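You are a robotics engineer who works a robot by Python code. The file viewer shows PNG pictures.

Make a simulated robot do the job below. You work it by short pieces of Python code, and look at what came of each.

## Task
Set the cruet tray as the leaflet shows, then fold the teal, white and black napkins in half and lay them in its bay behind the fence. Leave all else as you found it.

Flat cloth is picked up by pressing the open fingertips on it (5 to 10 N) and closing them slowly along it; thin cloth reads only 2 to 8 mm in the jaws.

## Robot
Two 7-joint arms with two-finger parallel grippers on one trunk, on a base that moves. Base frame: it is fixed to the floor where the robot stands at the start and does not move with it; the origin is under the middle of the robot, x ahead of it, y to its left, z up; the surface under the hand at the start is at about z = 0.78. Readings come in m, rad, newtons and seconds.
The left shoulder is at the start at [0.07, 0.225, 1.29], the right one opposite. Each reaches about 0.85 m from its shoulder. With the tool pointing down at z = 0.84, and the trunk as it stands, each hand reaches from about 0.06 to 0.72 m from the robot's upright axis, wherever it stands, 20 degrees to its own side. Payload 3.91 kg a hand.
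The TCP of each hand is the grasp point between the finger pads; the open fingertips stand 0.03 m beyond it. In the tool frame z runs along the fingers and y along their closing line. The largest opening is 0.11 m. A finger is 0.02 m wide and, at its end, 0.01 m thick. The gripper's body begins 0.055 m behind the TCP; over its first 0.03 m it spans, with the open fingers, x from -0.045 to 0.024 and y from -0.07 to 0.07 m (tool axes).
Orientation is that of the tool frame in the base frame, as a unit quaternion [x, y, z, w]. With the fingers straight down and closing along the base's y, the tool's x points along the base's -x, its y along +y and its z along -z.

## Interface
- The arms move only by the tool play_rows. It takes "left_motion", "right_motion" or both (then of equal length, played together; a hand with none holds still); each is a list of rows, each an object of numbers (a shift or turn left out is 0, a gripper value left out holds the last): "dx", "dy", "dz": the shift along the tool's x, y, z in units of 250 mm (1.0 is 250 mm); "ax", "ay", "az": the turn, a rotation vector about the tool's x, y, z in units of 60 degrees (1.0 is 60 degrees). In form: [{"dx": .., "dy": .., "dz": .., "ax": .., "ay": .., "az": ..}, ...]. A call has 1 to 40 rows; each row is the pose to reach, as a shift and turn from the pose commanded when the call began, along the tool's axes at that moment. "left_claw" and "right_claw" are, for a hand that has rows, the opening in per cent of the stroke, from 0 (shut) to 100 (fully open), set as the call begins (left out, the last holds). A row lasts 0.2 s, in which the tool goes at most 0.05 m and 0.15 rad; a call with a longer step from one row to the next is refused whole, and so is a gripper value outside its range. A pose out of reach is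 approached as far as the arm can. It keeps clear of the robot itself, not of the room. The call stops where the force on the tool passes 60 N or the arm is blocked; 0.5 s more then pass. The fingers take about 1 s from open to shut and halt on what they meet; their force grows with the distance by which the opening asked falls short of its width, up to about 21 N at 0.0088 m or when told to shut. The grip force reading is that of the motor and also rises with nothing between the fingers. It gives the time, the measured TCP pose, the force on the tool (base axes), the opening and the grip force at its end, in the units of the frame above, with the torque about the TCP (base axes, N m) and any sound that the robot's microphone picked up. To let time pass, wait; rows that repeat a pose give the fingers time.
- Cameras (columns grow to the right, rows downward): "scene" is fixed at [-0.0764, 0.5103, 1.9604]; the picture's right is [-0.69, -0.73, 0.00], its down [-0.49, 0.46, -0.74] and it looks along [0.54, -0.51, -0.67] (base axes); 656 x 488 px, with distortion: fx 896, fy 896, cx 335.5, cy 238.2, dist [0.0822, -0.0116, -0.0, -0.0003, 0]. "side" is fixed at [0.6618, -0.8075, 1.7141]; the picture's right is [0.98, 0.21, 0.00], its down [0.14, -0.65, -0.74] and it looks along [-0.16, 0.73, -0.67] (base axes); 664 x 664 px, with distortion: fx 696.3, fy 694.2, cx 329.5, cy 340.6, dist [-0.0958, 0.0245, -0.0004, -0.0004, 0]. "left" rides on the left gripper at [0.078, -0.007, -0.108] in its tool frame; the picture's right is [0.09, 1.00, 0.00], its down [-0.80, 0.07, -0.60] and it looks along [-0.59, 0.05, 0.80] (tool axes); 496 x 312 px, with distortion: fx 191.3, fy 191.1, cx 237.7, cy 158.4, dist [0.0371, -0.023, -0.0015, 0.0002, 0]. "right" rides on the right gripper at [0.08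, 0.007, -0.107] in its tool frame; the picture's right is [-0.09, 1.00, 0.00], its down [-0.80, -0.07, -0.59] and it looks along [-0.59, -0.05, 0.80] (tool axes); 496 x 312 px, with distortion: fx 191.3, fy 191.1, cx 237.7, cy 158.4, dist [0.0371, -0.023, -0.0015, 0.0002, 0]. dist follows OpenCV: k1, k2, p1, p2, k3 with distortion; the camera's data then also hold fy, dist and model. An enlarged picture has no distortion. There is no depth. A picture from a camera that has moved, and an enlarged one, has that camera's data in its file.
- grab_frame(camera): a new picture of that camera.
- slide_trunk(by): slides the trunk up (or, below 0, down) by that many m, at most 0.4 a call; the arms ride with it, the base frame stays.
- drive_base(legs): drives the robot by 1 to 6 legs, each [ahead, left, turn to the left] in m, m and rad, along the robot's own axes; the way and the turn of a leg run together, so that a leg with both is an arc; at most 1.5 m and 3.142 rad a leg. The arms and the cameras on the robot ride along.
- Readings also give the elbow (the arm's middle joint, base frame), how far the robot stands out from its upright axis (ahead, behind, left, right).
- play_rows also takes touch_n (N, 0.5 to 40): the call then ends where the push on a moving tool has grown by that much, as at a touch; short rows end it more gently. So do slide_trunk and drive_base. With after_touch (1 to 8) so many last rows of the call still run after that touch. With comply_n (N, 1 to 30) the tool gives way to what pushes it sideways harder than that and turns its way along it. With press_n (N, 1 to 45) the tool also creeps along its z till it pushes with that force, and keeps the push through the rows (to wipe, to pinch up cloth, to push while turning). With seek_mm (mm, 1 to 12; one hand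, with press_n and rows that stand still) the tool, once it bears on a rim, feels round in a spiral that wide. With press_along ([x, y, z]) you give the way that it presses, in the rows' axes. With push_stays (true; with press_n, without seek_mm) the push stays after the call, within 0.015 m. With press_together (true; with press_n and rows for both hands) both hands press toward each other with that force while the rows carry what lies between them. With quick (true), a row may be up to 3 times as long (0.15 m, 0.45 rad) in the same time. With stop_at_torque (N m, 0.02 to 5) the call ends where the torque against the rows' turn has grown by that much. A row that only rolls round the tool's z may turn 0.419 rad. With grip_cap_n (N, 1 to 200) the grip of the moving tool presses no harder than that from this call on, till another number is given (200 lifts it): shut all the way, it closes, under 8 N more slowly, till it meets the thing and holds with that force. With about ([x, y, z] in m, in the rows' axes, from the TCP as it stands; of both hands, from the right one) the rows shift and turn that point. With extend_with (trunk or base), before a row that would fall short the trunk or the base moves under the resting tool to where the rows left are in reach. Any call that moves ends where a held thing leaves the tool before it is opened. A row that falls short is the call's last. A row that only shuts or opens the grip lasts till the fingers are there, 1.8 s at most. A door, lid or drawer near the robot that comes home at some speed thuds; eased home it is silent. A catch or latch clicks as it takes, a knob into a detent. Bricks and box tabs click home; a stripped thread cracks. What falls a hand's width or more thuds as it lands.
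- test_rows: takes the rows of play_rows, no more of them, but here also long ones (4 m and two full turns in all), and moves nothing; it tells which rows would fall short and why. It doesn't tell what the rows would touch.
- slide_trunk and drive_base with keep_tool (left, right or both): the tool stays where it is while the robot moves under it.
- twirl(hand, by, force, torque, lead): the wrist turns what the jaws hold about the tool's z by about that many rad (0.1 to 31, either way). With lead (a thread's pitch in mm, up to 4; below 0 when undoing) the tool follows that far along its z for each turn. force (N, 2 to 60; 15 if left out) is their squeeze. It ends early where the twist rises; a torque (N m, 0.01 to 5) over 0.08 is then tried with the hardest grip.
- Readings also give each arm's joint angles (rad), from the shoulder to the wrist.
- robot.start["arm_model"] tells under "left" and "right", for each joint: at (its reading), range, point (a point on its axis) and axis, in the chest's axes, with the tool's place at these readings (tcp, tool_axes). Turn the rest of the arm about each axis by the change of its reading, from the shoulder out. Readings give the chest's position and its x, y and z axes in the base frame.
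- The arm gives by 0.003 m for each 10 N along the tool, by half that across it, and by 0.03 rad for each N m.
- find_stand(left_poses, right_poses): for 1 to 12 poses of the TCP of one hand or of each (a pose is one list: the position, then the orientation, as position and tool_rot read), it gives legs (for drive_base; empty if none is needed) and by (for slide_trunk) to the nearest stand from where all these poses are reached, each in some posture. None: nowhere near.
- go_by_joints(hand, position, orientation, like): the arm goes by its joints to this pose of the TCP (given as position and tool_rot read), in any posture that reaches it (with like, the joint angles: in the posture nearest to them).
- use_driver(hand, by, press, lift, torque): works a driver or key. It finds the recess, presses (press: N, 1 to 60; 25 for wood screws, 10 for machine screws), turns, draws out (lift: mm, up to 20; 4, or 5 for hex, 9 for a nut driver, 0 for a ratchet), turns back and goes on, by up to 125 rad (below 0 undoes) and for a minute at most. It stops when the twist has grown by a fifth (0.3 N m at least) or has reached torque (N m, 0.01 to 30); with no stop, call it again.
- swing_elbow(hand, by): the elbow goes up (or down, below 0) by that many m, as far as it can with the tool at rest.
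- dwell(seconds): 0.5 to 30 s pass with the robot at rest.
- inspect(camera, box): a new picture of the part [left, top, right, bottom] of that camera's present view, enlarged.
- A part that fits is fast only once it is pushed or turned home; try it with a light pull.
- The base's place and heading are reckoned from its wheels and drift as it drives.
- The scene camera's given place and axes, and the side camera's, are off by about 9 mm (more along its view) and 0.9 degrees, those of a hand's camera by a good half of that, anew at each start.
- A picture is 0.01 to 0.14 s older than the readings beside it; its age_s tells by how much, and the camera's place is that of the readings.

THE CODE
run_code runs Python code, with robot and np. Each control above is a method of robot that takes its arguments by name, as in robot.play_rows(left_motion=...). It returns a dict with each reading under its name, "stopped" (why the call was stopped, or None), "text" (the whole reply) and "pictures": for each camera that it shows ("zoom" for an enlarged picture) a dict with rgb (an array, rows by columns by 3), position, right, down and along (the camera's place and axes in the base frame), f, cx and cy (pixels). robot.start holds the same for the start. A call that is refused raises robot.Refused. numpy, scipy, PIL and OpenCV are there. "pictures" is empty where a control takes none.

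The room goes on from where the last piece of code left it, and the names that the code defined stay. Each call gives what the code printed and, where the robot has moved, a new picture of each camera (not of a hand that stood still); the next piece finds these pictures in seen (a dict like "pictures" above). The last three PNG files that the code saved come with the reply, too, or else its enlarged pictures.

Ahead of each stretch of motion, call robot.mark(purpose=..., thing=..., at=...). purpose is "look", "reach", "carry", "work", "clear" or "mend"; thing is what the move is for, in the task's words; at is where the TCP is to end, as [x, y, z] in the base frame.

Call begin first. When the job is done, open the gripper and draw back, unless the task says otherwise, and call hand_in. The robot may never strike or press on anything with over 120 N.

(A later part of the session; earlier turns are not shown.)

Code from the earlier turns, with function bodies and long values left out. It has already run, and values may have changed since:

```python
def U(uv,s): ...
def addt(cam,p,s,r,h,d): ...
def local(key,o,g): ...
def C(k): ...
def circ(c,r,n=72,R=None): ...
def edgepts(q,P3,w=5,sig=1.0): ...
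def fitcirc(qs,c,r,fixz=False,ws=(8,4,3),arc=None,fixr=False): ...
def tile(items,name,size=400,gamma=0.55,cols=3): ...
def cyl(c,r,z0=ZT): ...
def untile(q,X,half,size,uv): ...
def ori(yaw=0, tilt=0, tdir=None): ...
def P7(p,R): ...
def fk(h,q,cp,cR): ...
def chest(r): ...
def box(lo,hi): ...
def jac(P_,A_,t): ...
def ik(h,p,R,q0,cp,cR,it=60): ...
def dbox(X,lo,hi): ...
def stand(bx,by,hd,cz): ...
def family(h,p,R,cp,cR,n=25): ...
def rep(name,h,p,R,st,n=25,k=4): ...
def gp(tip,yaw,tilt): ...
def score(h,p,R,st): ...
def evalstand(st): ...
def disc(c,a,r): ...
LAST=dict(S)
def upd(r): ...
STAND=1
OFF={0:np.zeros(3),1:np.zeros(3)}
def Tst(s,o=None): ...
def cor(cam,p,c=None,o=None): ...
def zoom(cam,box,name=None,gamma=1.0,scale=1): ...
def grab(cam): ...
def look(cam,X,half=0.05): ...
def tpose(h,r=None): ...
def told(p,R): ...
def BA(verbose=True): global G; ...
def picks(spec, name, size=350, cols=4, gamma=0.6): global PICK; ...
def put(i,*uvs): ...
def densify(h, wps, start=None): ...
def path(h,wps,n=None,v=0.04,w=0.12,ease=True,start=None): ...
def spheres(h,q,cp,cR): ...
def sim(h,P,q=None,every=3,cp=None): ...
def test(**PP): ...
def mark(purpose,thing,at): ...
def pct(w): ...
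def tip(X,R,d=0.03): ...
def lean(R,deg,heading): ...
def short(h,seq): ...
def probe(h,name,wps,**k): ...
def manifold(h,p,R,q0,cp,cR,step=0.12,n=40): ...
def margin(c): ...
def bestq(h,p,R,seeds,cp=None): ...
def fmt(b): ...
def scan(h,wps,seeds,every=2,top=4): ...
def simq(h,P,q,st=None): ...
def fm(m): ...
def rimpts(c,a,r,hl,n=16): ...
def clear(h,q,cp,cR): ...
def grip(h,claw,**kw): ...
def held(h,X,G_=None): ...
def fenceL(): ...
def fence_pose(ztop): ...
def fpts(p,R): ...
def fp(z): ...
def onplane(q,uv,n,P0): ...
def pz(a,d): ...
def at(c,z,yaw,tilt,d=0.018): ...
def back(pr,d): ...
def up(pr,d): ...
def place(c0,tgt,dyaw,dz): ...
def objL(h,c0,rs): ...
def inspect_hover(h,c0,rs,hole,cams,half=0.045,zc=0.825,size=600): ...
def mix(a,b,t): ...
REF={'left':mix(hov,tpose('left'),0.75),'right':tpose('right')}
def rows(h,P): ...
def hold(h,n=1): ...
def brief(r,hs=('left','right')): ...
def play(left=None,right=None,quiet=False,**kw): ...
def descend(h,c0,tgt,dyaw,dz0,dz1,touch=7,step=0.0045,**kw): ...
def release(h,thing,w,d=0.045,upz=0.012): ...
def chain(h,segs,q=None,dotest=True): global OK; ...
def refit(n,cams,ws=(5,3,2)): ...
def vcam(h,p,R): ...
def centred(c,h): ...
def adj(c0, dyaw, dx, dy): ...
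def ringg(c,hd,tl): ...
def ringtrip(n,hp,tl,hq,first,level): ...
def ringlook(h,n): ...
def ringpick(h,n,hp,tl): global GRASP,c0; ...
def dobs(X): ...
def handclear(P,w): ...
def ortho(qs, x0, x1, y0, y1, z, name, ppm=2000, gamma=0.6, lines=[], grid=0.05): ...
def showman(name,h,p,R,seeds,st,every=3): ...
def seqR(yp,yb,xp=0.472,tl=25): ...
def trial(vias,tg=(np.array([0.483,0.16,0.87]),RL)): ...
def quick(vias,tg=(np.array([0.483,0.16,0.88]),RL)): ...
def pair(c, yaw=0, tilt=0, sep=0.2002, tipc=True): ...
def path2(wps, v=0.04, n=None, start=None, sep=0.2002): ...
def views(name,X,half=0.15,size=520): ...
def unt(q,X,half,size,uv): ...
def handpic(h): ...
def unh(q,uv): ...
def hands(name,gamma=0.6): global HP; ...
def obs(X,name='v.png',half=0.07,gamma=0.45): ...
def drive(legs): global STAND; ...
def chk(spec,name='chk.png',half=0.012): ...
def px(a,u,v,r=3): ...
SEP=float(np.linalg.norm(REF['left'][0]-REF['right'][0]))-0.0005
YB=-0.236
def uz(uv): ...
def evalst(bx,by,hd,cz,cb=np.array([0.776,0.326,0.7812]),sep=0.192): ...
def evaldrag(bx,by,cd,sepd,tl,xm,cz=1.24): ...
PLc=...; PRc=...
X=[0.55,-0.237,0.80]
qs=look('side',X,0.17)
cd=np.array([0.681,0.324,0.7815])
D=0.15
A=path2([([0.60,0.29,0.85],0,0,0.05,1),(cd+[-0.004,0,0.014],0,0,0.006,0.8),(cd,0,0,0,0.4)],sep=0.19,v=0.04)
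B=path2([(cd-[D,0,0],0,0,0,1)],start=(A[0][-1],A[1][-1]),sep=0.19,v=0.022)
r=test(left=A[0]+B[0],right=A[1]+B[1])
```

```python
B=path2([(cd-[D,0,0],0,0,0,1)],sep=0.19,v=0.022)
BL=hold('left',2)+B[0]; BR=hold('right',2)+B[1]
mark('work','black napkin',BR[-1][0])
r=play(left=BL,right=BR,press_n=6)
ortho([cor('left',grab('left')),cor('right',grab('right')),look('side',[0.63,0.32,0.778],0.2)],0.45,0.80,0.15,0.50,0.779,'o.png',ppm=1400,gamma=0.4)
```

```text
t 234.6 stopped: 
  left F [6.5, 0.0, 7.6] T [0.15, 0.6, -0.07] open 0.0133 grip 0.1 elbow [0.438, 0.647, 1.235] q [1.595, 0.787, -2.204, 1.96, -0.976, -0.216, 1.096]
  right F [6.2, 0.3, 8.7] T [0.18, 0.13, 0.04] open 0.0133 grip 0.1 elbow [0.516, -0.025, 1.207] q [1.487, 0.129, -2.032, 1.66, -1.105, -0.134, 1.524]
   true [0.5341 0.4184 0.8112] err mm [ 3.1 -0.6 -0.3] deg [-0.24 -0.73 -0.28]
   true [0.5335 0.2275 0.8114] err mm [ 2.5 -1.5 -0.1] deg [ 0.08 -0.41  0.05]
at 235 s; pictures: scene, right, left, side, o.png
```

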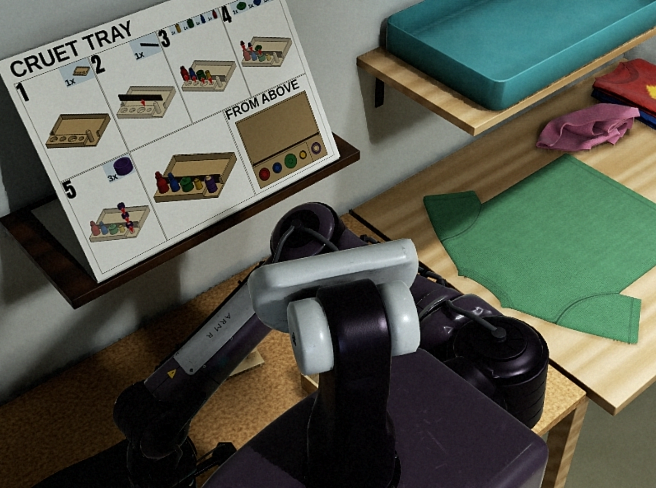

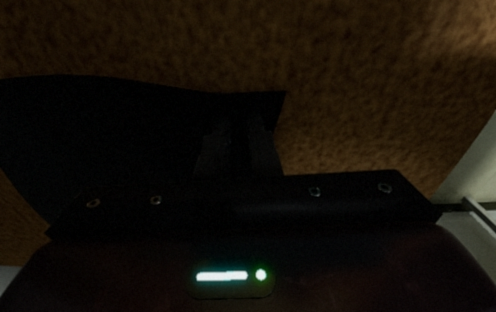

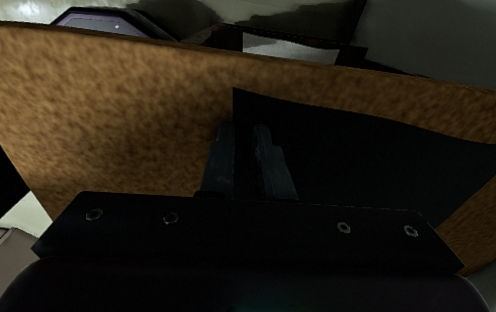

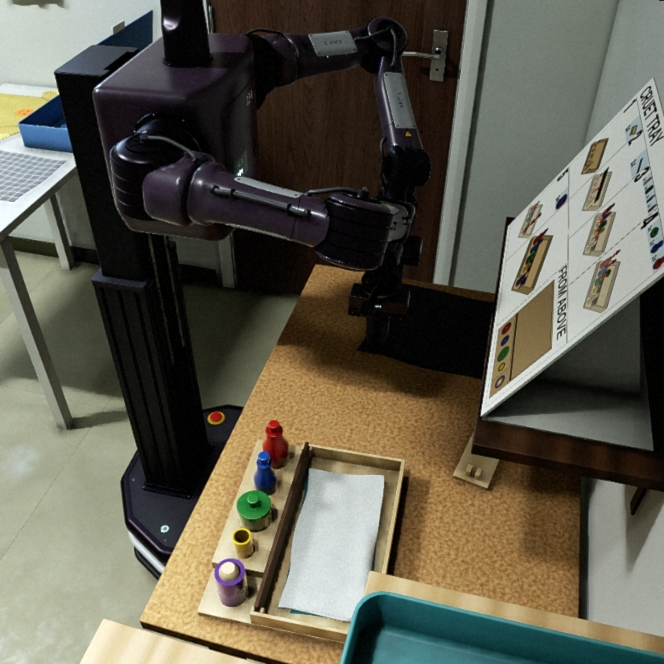

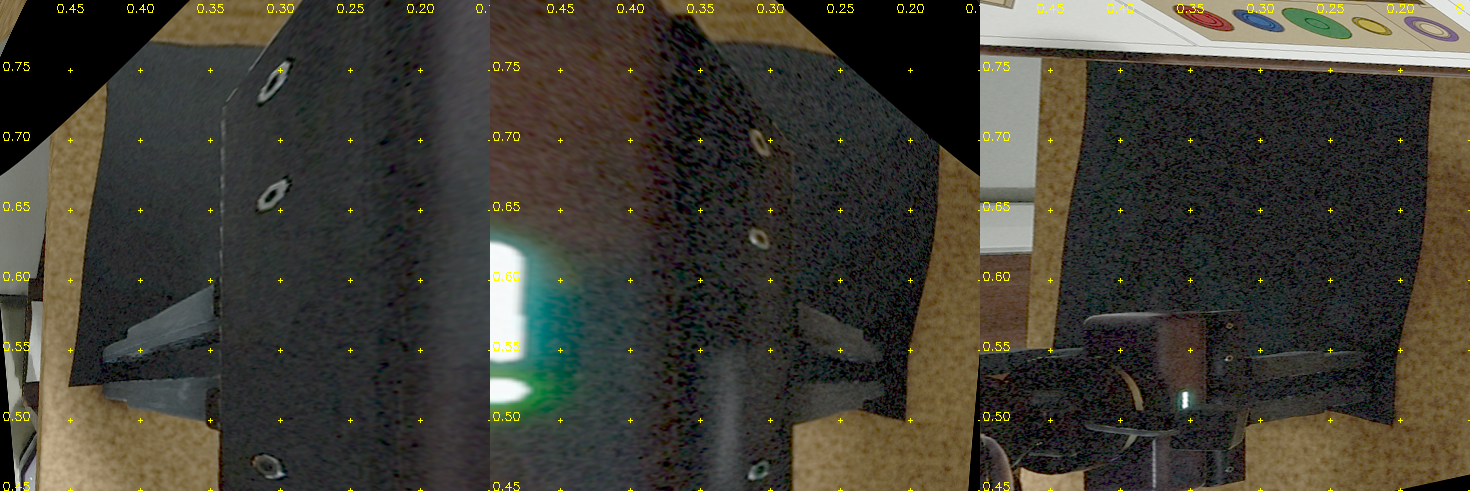

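```python
ck=np.array([0.638,0.311,0.7812]); yk=-5.8
c1=(REF['left'][0]+REF['right'][0])/2-[0,0,0.03]
PL,PR=path2([(c1+[0.002,0,0.022],0,0,0.012,0.6),(ck+[0,0,0.025],yk,0,0,1)],sep=0.20,v=0.035)
# keep the start separation in the first waypoint
l0,r0=REF['left'],REF['right']; lt,rt=pair(ck+[0,0,0.025],yk,0,0.20)
n=8
PL=path('left',[(l0[0]+[0,0,0.024],l0[1],0.012,0.6),(*lt,0,1)],n=n); PR=path('right',[(r0[0]+[0,0,0.024],r0[1],0.012,0.6),(*rt,0,1)],n=n)
for h,P in(('left',PL),('right',PR)):
    m,Q=simq(h,P,np.array(LAST[h+'_joint angles'])); print(h,fm(m),Q[-1].round(2),[p.round(3).tolist() for p,R in P[:4]])
r=test(left=PL,right=PR)
```

```text
left {'jl': (0.37, 0)} [ 1.64  0.57 -2.15  1.56 -1.03  0.06  0.88] [[0.534, 0.418, 0.817], [0.535, 0.418, 0.829], [0.552, 0.417, 0.835], [0.575, 0.416, 0.836]]
right {'jl': (0.332, 2)} [ 1.54  0.13 -2.01  1.38 -1.12  0.05  1.37] [[0.534, 0.227, 0.817], [0.534, 0.227, 0.826], [0.545, 0.226, 0.835], [0.565, 0.222, 0.836]]
test: every row is in reach
at 235 s; pictures: scene, side
```

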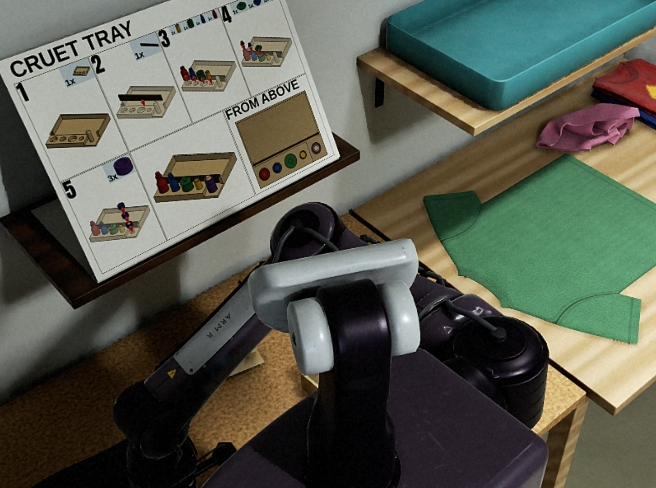

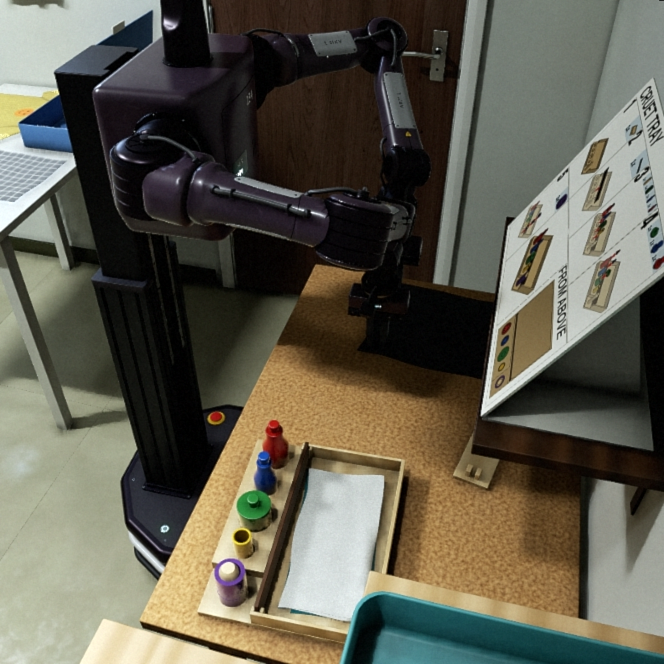

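```python
mark('reach','black napkin',PR[-1][0]-[0,0,0.025])
play(left=PL,right=PR,left_claw=pct(0.046),right_claw=pct(0.046))
ortho([cor('left',grab('left')),cor('right',grab('right'))],0.48,0.80,0.15,0.48,0.779,'o.png',ppm=2000,gamma=0.4)
```

```text
t 236.7 stopped: 
  left F [-1.3, 1.9, 1.0] T [-0.47, -0.09, -0.13] open 0.0465 grip 0.1 elbow [0.471, 0.6029, 1.235] q [1.585, 0.607, -2.07, 1.557, -1.086, 0.024, 0.848]
  right F [-1.5, -0.8, 0.5] T [0.13, -0.27, -0.03] open 0.0462 grip 0.0 elbow [0.517, -0.024, 1.223] q [1.538, 0.127, -2.011, 1.389, -1.129, 0.051, 1.384]
   true [0.6454 0.4106 0.8332] err mm [-2.7  0.1 -3. ] deg [0.04 0.81 0.17]
   true [0.6261 0.2114 0.8342] err mm [-1.8 -0.1 -2. ] deg [-0.05  0.57 -0.15]
at 237 s; pictures: scene, right, left, side, o.png
```

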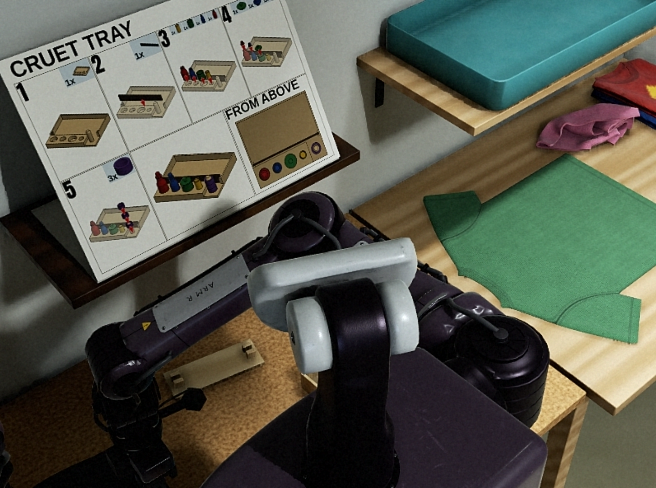

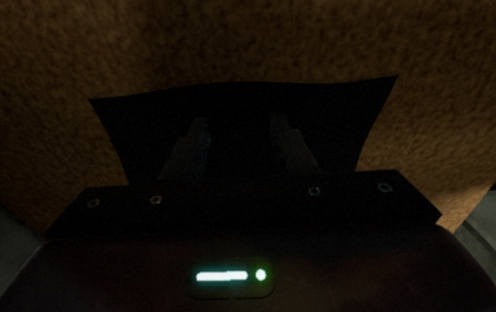

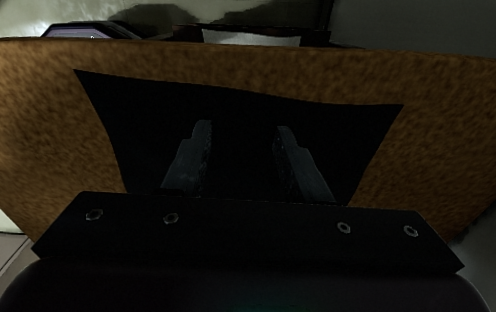

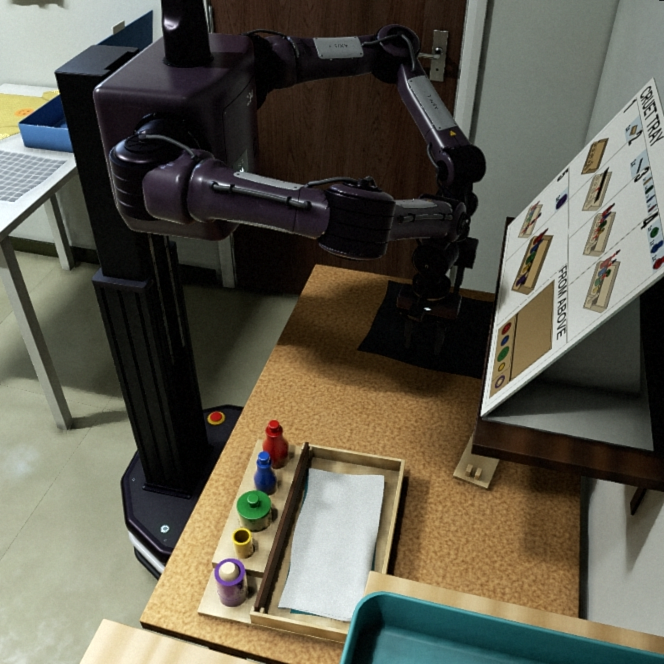

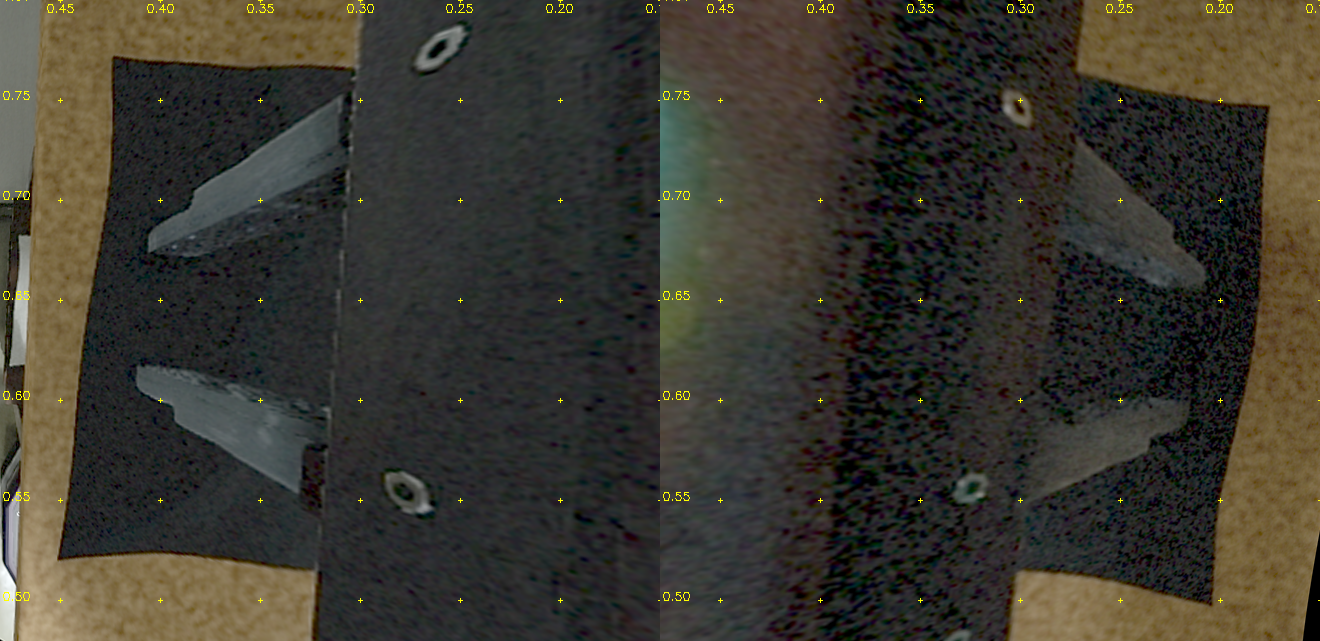

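```python
for h in('left','right'): REF[h]=tpose(h)
ck=np.array([0.6352,0.310,0.7815]); yk=-5.6
PL,PR=path2([(ck,yk,0,0,1)],n=3,sep=0.2005)
play(left=PL,right=PR,quiet=True)
r=play(left=hold('left',4),right=hold('right',4),press_n=7)
ok=min(r['left_wrist_force'][2],r['right_wrist_force'][2])>4.5
if ok:
    mark('work','black napkin',PR[-1][0])
    r=play(left=hold('left',1),right=hold('right',1),press_n=7,left_claw=0,right_claw=0,grip_cap_n=7)
ortho([cor('left',grab('left')),cor('right',grab('right'))],0.49,0.78,0.15,0.48,0.779,'o.png',ppm=2000,gamma=0.4)
hands('hands.png',gamma=0.35)
```

```text
t 238.7 stopped: 
  left F [-0.8, 0.6, 7.7] T [-0.22, 0.29, -0.1] open 0.0465 grip 0.0 elbow [0.474, 0.596, 1.226] q [1.531, 0.581, -2.093, 1.511, -1.028, -0.01, 0.838]
  right F [1.3, 1.0, 6.6] T [0.16, -0.08, 0.13] open 0.0462 grip 0.2 elbow [0.516, -0.019, 1.211] q [1.482, 0.11, -2.04, 1.34, -1.082, 0.014, 1.363]
   true [0.6448 0.4103 0.8111] err mm [-0.   0.2 -0.2] deg [ 0.13  0.09 -0.01]
   true [0.6253 0.2111 0.8114] err mm [-0.1  0.3 -0. ] deg [-0.   -0.06 -0.14]
t 242.9 stopped: 
  left F [-0.4, 0.5, 6.7] T [-0.38, 0.24, 0.09] open 0.0024 grip 7.1 elbow [0.474, 0.597, 1.225] q [1.529, 0.586, -2.089, 1.511, -1.025, -0.01, 0.834]
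  right F [-0.2, 0.1, 8.2] T [0.12, 0.11, 0.05] open 0.0028 grip 8.6 elbow [0.516, -0.019, 1.21] q [1.48, 0.11, -2.037, 1.34, -1.086, 0.012, 1.358]
   true [0.6453 0.4101 0.8111] err mm [ 0.5 -0.2  0. ] deg [-0.33 -0.15  0.08]
   true [0.6247 0.2111 0.8114] err mm [-0.6  0.   0. ] deg [-0.    0.    0.25]
at 243 s; pictures: scene, right, left, side, o.png, hands.png
```

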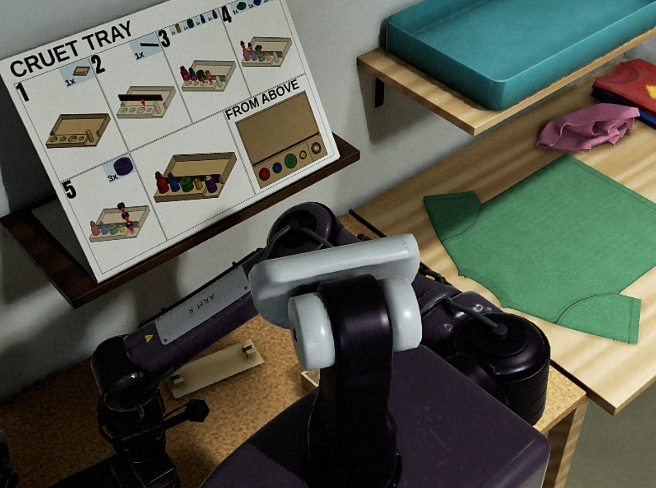

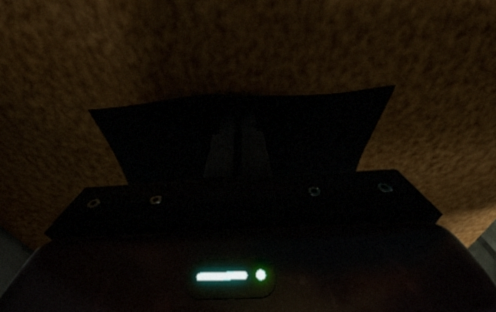

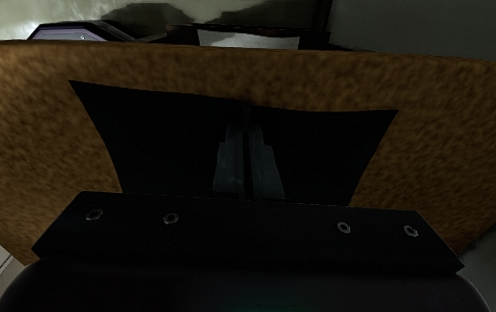

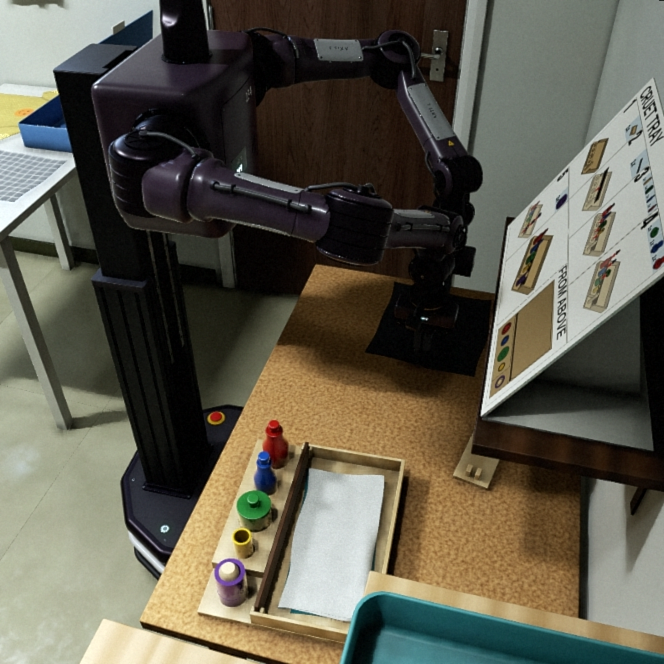

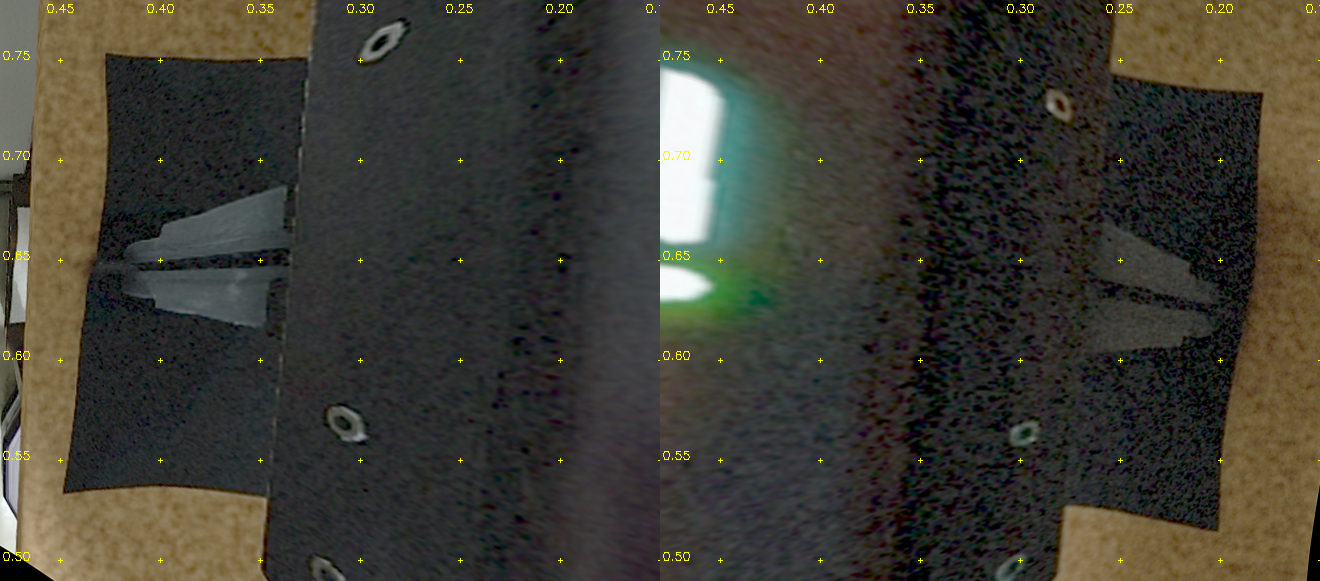

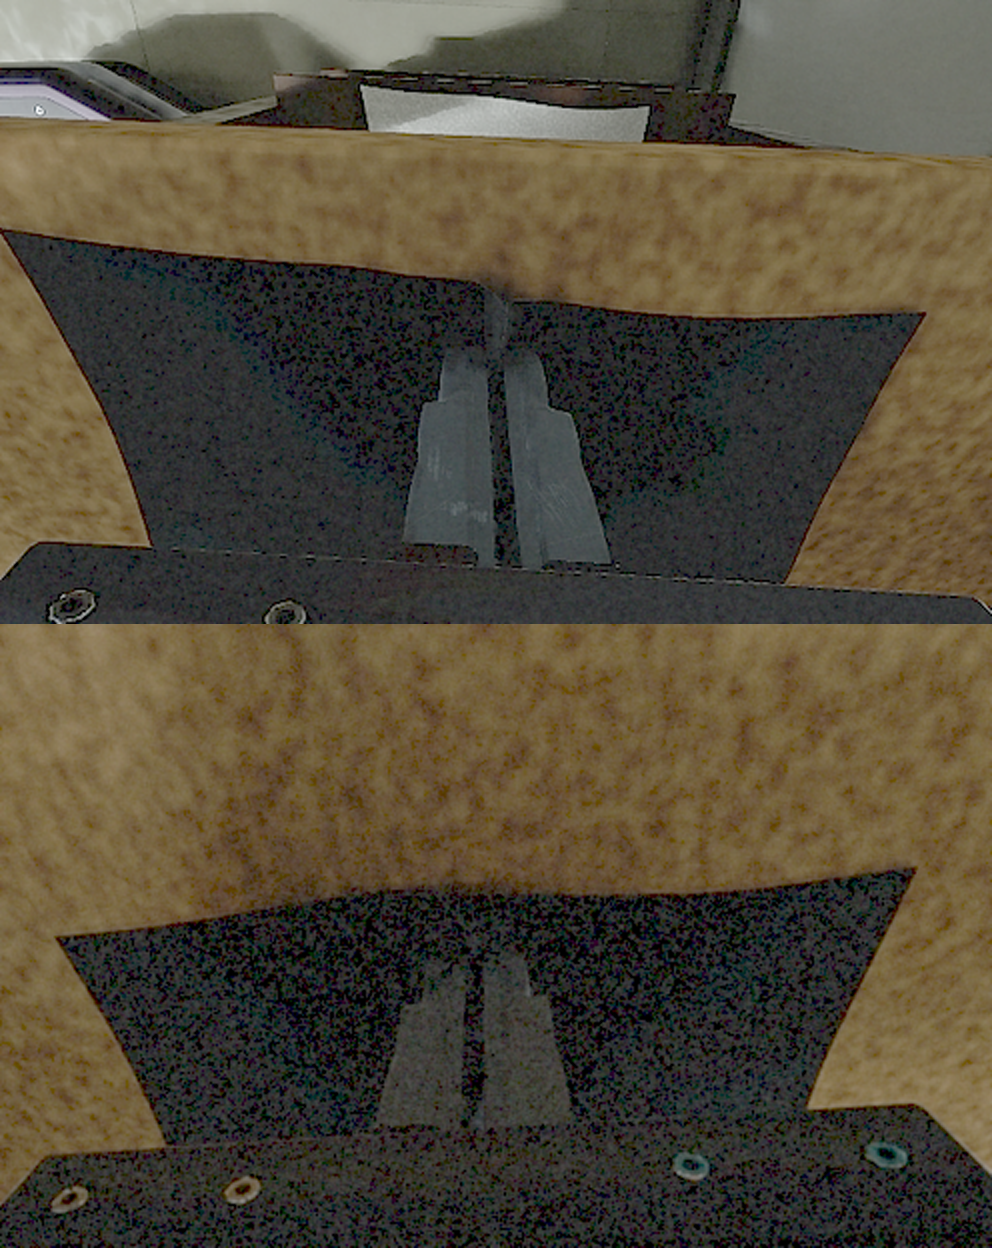

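```python
SEP=float(np.linalg.norm(REF['left'][0]-REF['right'][0]))-0.0007; print(SEP)
c1=(REF['left'][0]+REF['right'][0])/2-[0,0,0.03]
PLa,PRa=path2([(c1+[0,0,0.02],yk,0,0.005,0.4),(c1+[-0.012,0,0.105],yk,0,0.03,0.75),([0.56,0.26,0.955],0,0,0.04,0.9),([0.53,0.07,0.96],0,0,0.0,1)],v=0.034,sep=SEP)
good=True
for h,P in(('left',PLa),('right',PRa)):
    m,Q=simq(h,P,np.array(LAST[h+'_joint angles'])); sh=min(clear(h,q,*chest(LAST))['sh1'] for q in Q); print(h,len(P),fm(m),Q[-1].round(2),round(sh,3)); good&=sh>0.025
r=test(left=PLa,right=PRa)
if good and r['text'].startswith('every'):
    mark('work','black napkin',PRa[-1][0])
    play(left=PLa,right=PRa,grip_cap_n=200,left_claw=0,right_claw=0)
    it=[]
    for h,Y in(('left',[0.53,0.19,0.89]),('right',[0.53,-0.055,0.89]),('side',[0.53,-0.03,0.89])):
        it.append((look(h,Y,0.08),np.array(Y),0.08,[]))
    tile(it,'v.png',size=500,gamma=0.4)
```

```text
0.19932282369769702
left 16 {'jl': (0.094, 15)} [ 1.78  0.08 -1.75  1.76 -1.37  0.18  1.67] 0.161
right 16 {'jl': (0.039, 15)} [ 1.92  1.1  -1.95  2.2  -1.43  0.09  1.07] 0.066
test: every row is in reach
t 247.3 stopped: 
  left F [0.0, -1.2, 1.4] T [-0.07, -0.06, -0.1] open 0.0024 grip 7.4 elbow [0.503, 0.449, 1.336] q [1.89, 0.075, -1.859, 1.817, -1.241, 0.241, 1.735]
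  right F [0.0, -0.3, 0.2] T [0.34, -0.07, 0.12] open 0.0024 grip 7.4 elbow [0.365, -0.258, 1.317] q [2.079, 1.058, -2.131, 2.224, -1.339, 0.122, 1.119]
   true [0.5286 0.1693 0.9863] err mm [-1.4 -0.4 -3.7] deg [ 0.16 -0.    0.05]
   true [ 0.5305 -0.0302  0.988 ] err mm [ 0.5 -0.5 -2. ] deg [ 0.    0.   -0.28]
at 247 s; pictures: scene, right, left, side, v.png
```

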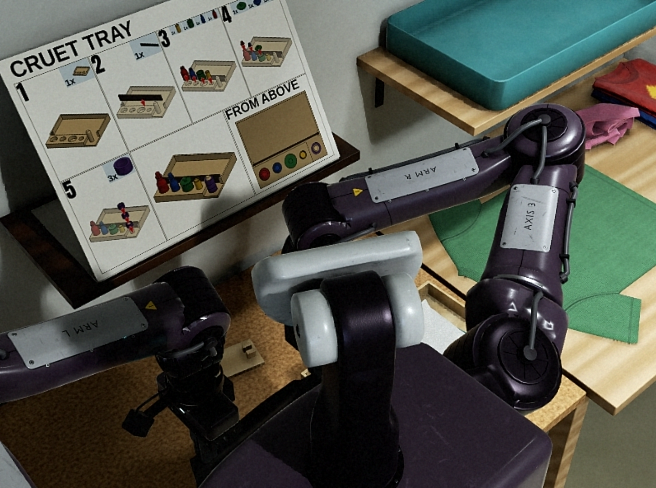

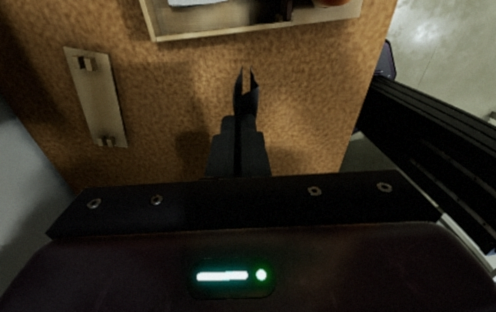

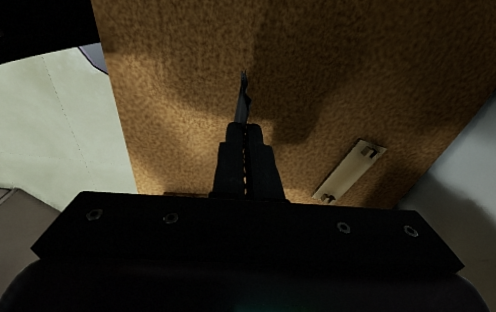

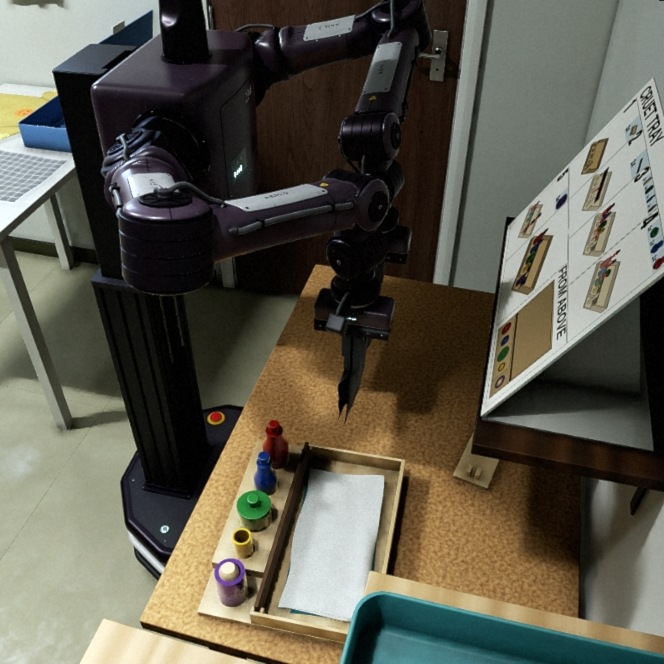

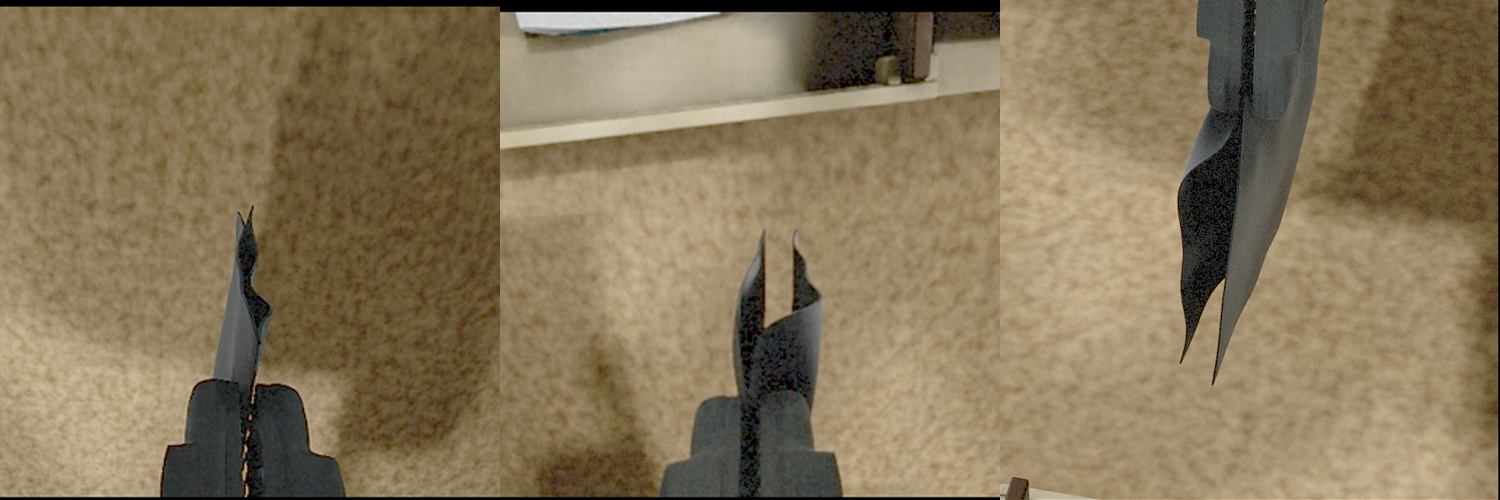

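```python
mark('carry','black napkin',[0.596,-0.336,0.84])
r=drive([[-0.009,-0.306,0.0]])
it=chk([('left','W_fl'),('left','lugFL'),('right','W_fr'),('right','lugFR')])
```

```text
t 250.3 None [0.1402, -0.0866, 0.005] [ 0.5213 -0.1348  0.9868] [ 0.523  -0.3343  0.9879]
at 251 s; pictures: scene, right, left, side, chk.png
```

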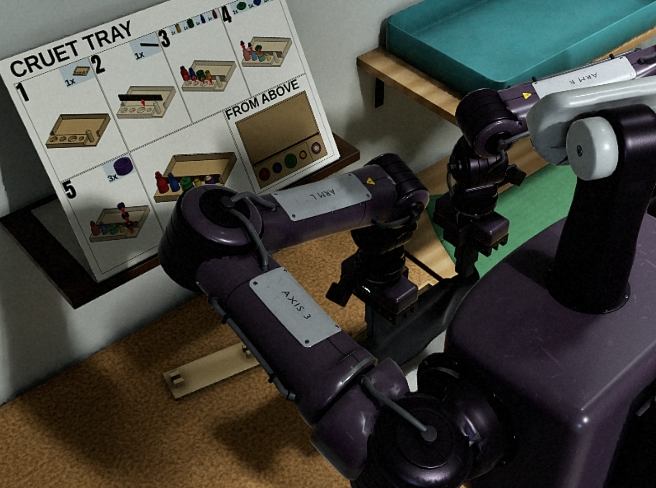

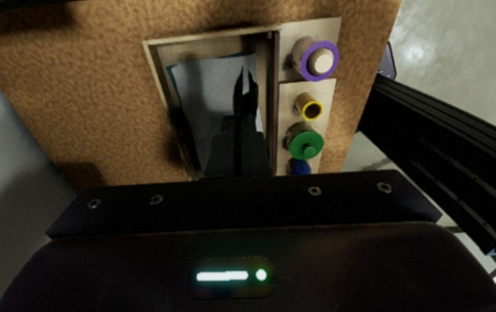

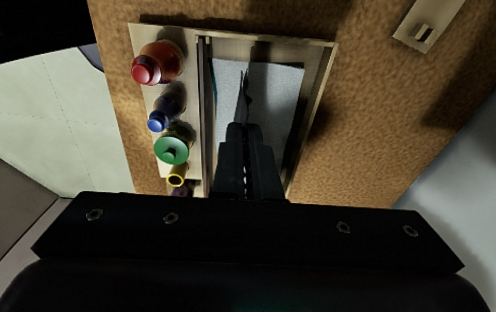

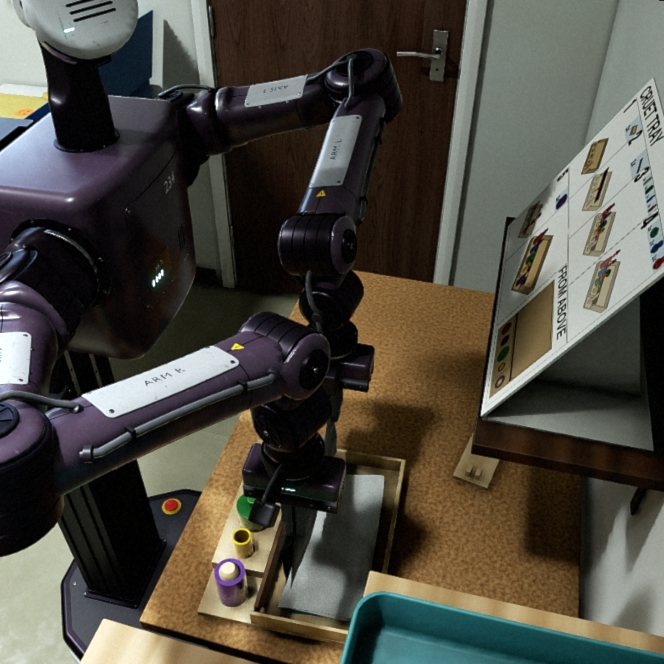

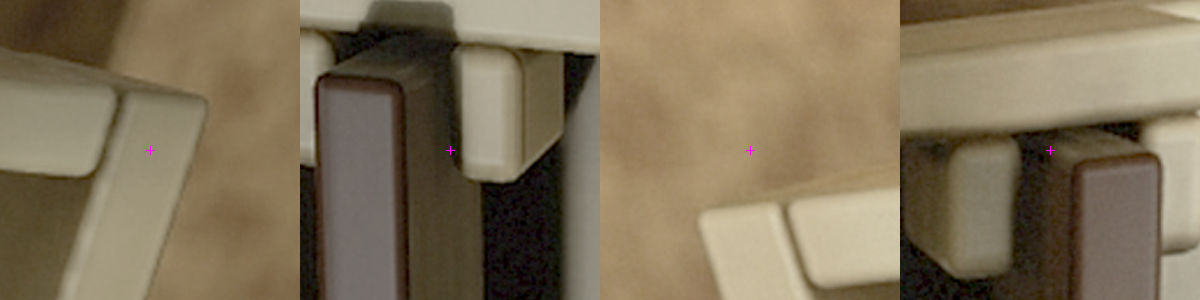

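```python
OFF[STAND]=np.array(OFF[STAND])+[-0.0045,-0.004,0]
for h in('left','right'): REF[h]=tpose(h)
it=chk([('left','W_fl'),('left','lugFL'),('right','W_fr'),('right','lugFR')])
SEP=0.1992; YB=-0.2365
PLb,PRb=path2([([0.502,YB,0.927],0,0,0.01,0.6),([0.484,YB,0.916],0,0,0.004,0.35),([0.484,YB,0.902],0,0,0.004,0.3),([0.508,YB,0.879],0,3,0.01,0.4),([0.554,YB,0.839],0,13,0.01,0.45),([0.589,YB,0.811],0,19,0,0.4)],v=0.032,sep=SEP)
print(len(PLb),handclear(PLb,0.014),handclear(PRb,0.014)); good=True
for h,P in(('left',PLb),('right',PRb)):
    m,Q=simq(h,P,np.array(LAST[h+'_joint angles'])); sh=min(clear(h,q,*chest(LAST))['sh1'] for q in Q); print(h,len(P),fm(m),Q[-1].round(2),round(sh,3)); good&=sh>0.013
r=test(left=PLb,right=PRb)
if good and r['text'].startswith('every'):
    play(left=PLb,right=PRb)
    it=obs((0.545,0.80),half=0.085,gamma=0.4)
    ortho([it[0][0],it[1][0],it[2][0]],0.45,0.64,-0.41,-0.07,0.80,'o.png',ppm=1500,gamma=0.4)
```

```text
18 {'cam': (0.111, 17), 'body': (0.064, 17), 'fing': (0.009, 17)} {'cam': (0.111, 17), 'body': (0.064, 17), 'fing': (0.009, 17)}
left 18 {'sh1': (0.027, 17), 'ua': (0.01, 17), 'jl': (0.178, 17)} [ 1.54 -0.22 -2.24  0.93 -1.13  0.66  1.2 ] 0.027
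right 18 {'sh1': (0.016, 17), 'jl': (0.145, 0)} [ 1.64  0.55 -2.25  1.38 -1.17  0.42  0.8 ] 0.016
test: every row is in reach
t 255.4 stopped: 
  left F [1.3, 1.3, 1.7] T [-0.45, 0.09, -0.15] open 0.0021 grip 7.3 elbow [0.499, 0.067, 1.229] q [1.546, -0.199, -2.206, 0.969, -1.138, 0.628, 1.203]
  right F [-0.9, -0.2, 1.1] T [-0.06, -0.15, 0.22] open 0.0024 grip 7.1 elbow [0.473, -0.456, 1.253] q [1.637, 0.567, -2.234, 1.401, -1.187, 0.4, 0.799]
   true [ 0.5987 -0.137   0.8396] err mm [-0.1 -0.1  0.2] deg [ 0.04 -0.04 -0.37]
   true [ 0.5989 -0.3356  0.839 ] err mm [ 0.1  0.5 -0.4] deg [0.23 0.04 0.26]
at 258 s; pictures: scene, right, left, side, chk.png, v.png, o.png
```

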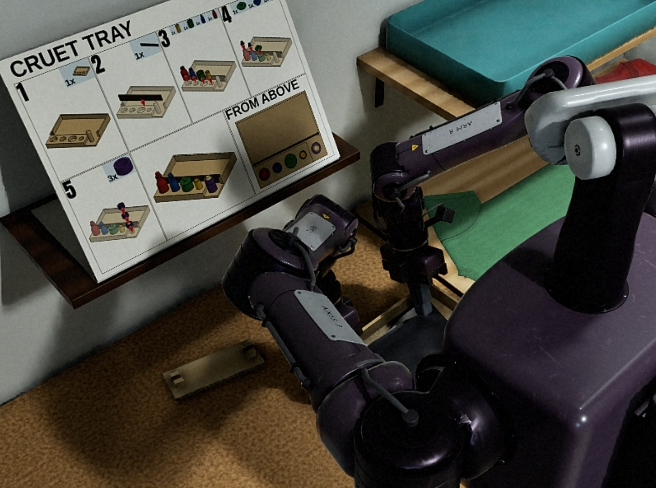

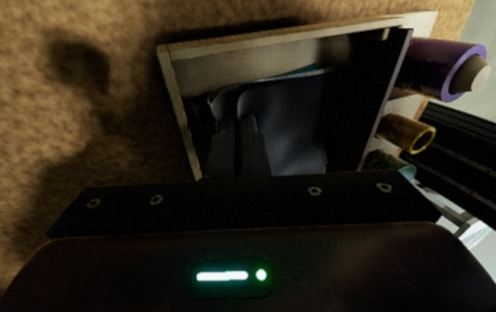

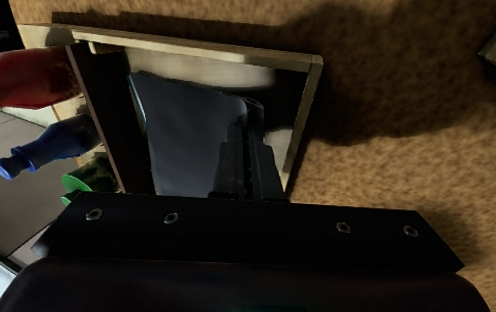

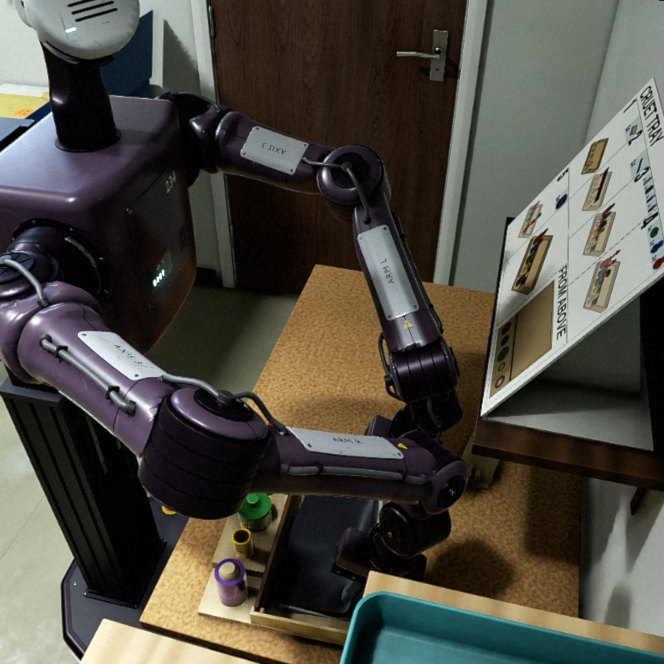

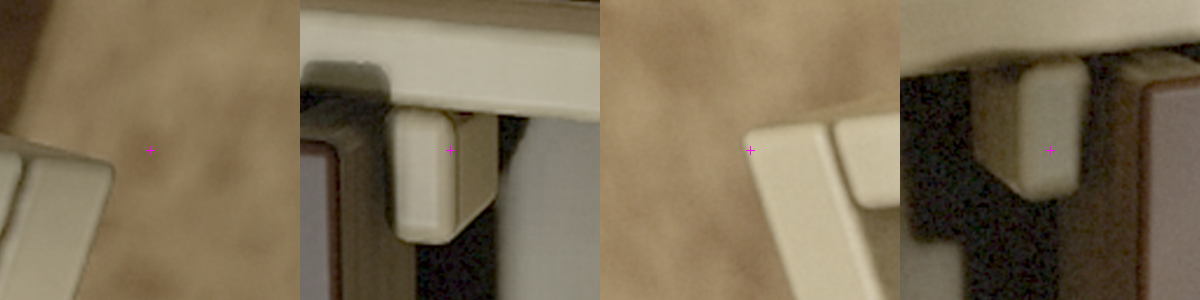

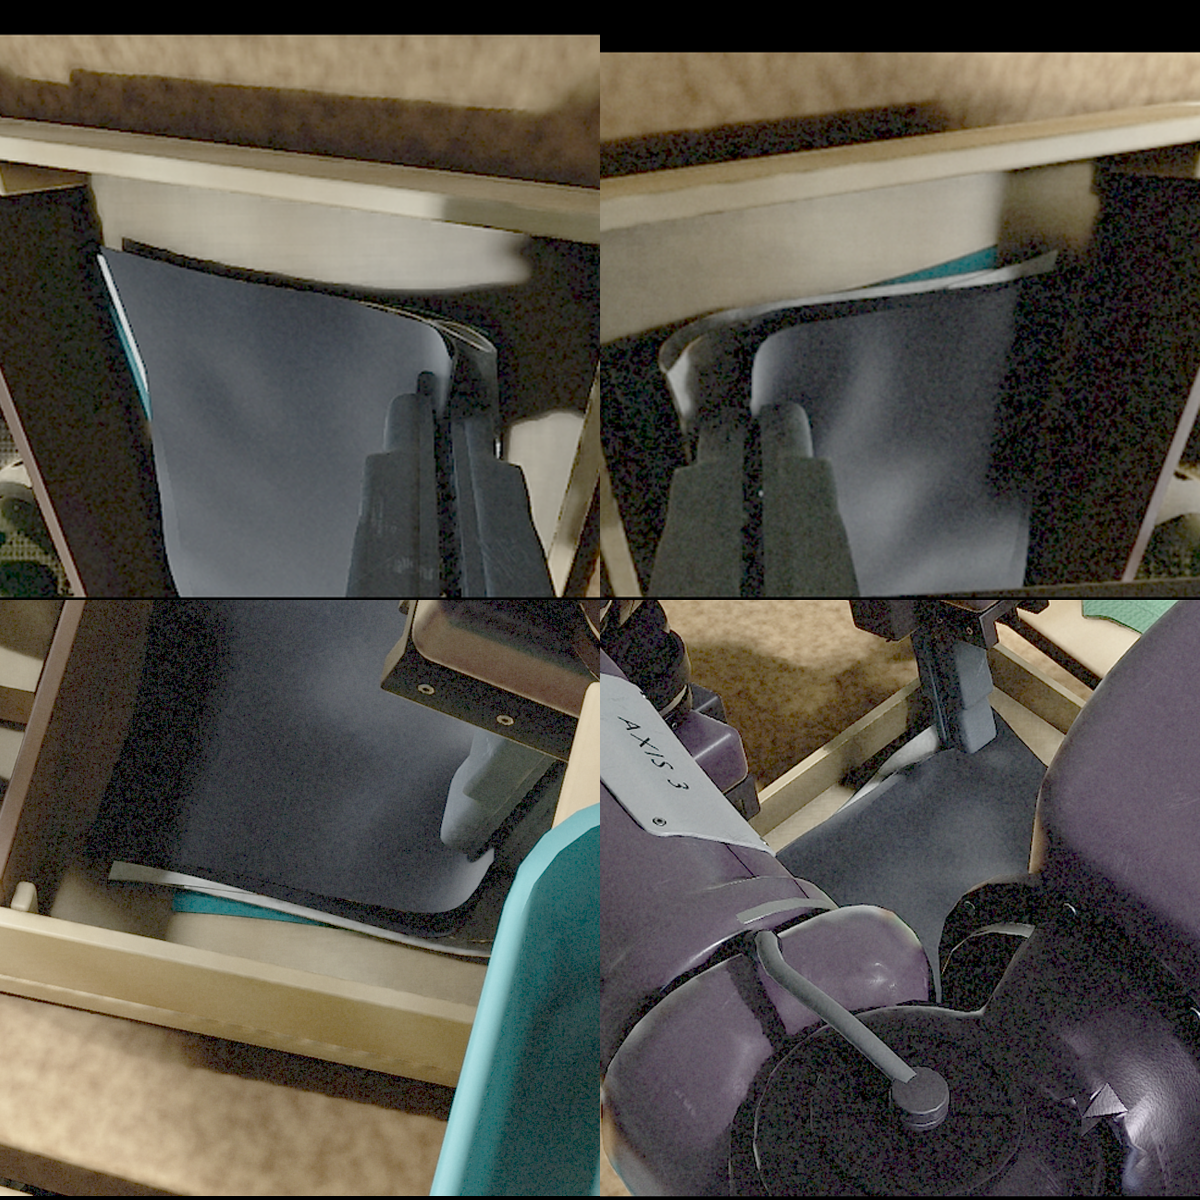

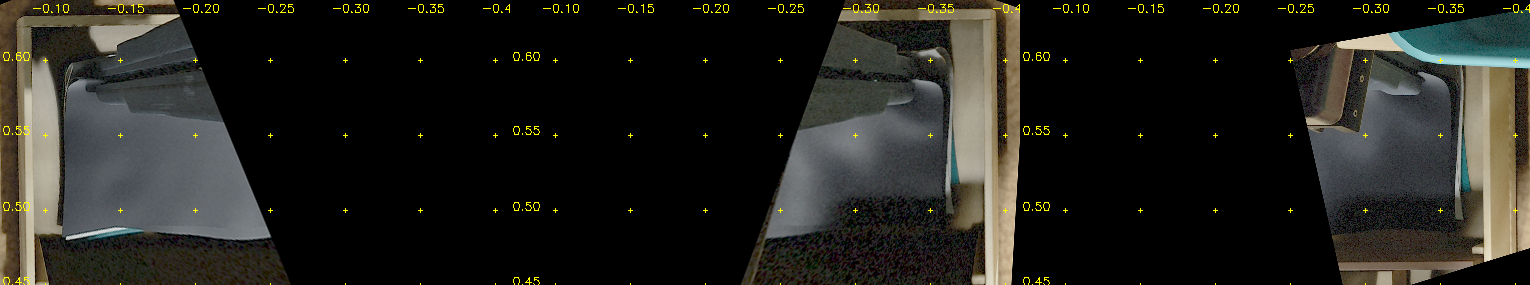

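```python
PLc,PRc=path2([([0.601,YB,0.820],0,15,0.004,0.3),([0.606,YB,0.835],0,10,0.006,0.4),([0.585,YB,0.878],0,3,0.02,0.8),([0.55,YB+0.01,0.92],0,0,0,1)],v=0.032,sep=SEP)
print(len(PLc),handclear(PLc,0.014),handclear(PRc,0.014)); good=True
for h,P in(('left',PLc),('right',PRc)):
    m,Q=simq(h,P,np.array(LAST[h+'_joint angles'])); sh=min(clear(h,q,*chest(LAST))['sh1'] for q in Q); print(h,fm(m),Q[-1].round(2),round(sh,3)); good&=sh>0.013
r=test(left=PLc,right=PRc)
if good and r['text'].startswith('every'):
    mark('clear','black napkin',PRc[-1][0])
    play(left=hold('left'),right=hold('right'),left_claw=pct(0.014),right_claw=pct(0.014),quiet=True)
    play(left=PLc,right=PRc)
    it=obs((0.55,0.80),half=0.085,gamma=0.45)
    ortho([it[0][0],it[1][0],it[2][0]],0.45,0.64,-0.41,-0.07,0.80,'o.png',ppm=1500,gamma=0.45)
```

```text
9 {'cam': (0.114, 0), 'body': (0.067, 0), 'fing': (0.006, 3)} {'cam': (0.113, 0), 'body': (0.066, 0), 'fing': (0.006, 3)}
left {'sh1': (0.026, 0), 'ua': (0.011, 0), 'jl': (0.187, 0)} [ 1.82  0.07 -1.95  1.69 -1.19  0.2   1.61] 0.026
right {'sh1': (0.018, 0), 'jl': (0.232, 8)} [ 1.95  0.94 -2.15  2.07 -1.23  0.07  1.07] 0.018
test: every row is in reach
t 265.9 stopped: 
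  left F [0.1, 0.1, 1.2] T [-0.23, 0.12, -0.09] open 0.0143 grip 0.1 elbow [0.5, 0.149, 1.318] q [1.836, 0.086, -1.957, 1.721, -1.173, 0.206, 1.627]
  right F [0.6, -0.5, -0.6] T [0.21, 0.05, 0.0] open 0.0143 grip 0.1 elbow [0.393, -0.54, 1.31] q [1.963, 0.937, -2.154, 2.079, -1.234, 0.073, 1.094]
   true [ 0.5495 -0.1258  0.9499] err mm [-0.5  1.1 -0.1] deg [-0.16  0.    0.21]
   true [ 0.5497 -0.3252  0.9504] err mm [-0.3  0.9  0.4] deg [ 0.    0.16 -0.28]
at 266 s; pictures: scene, right, left, side, v.png, o.png
```

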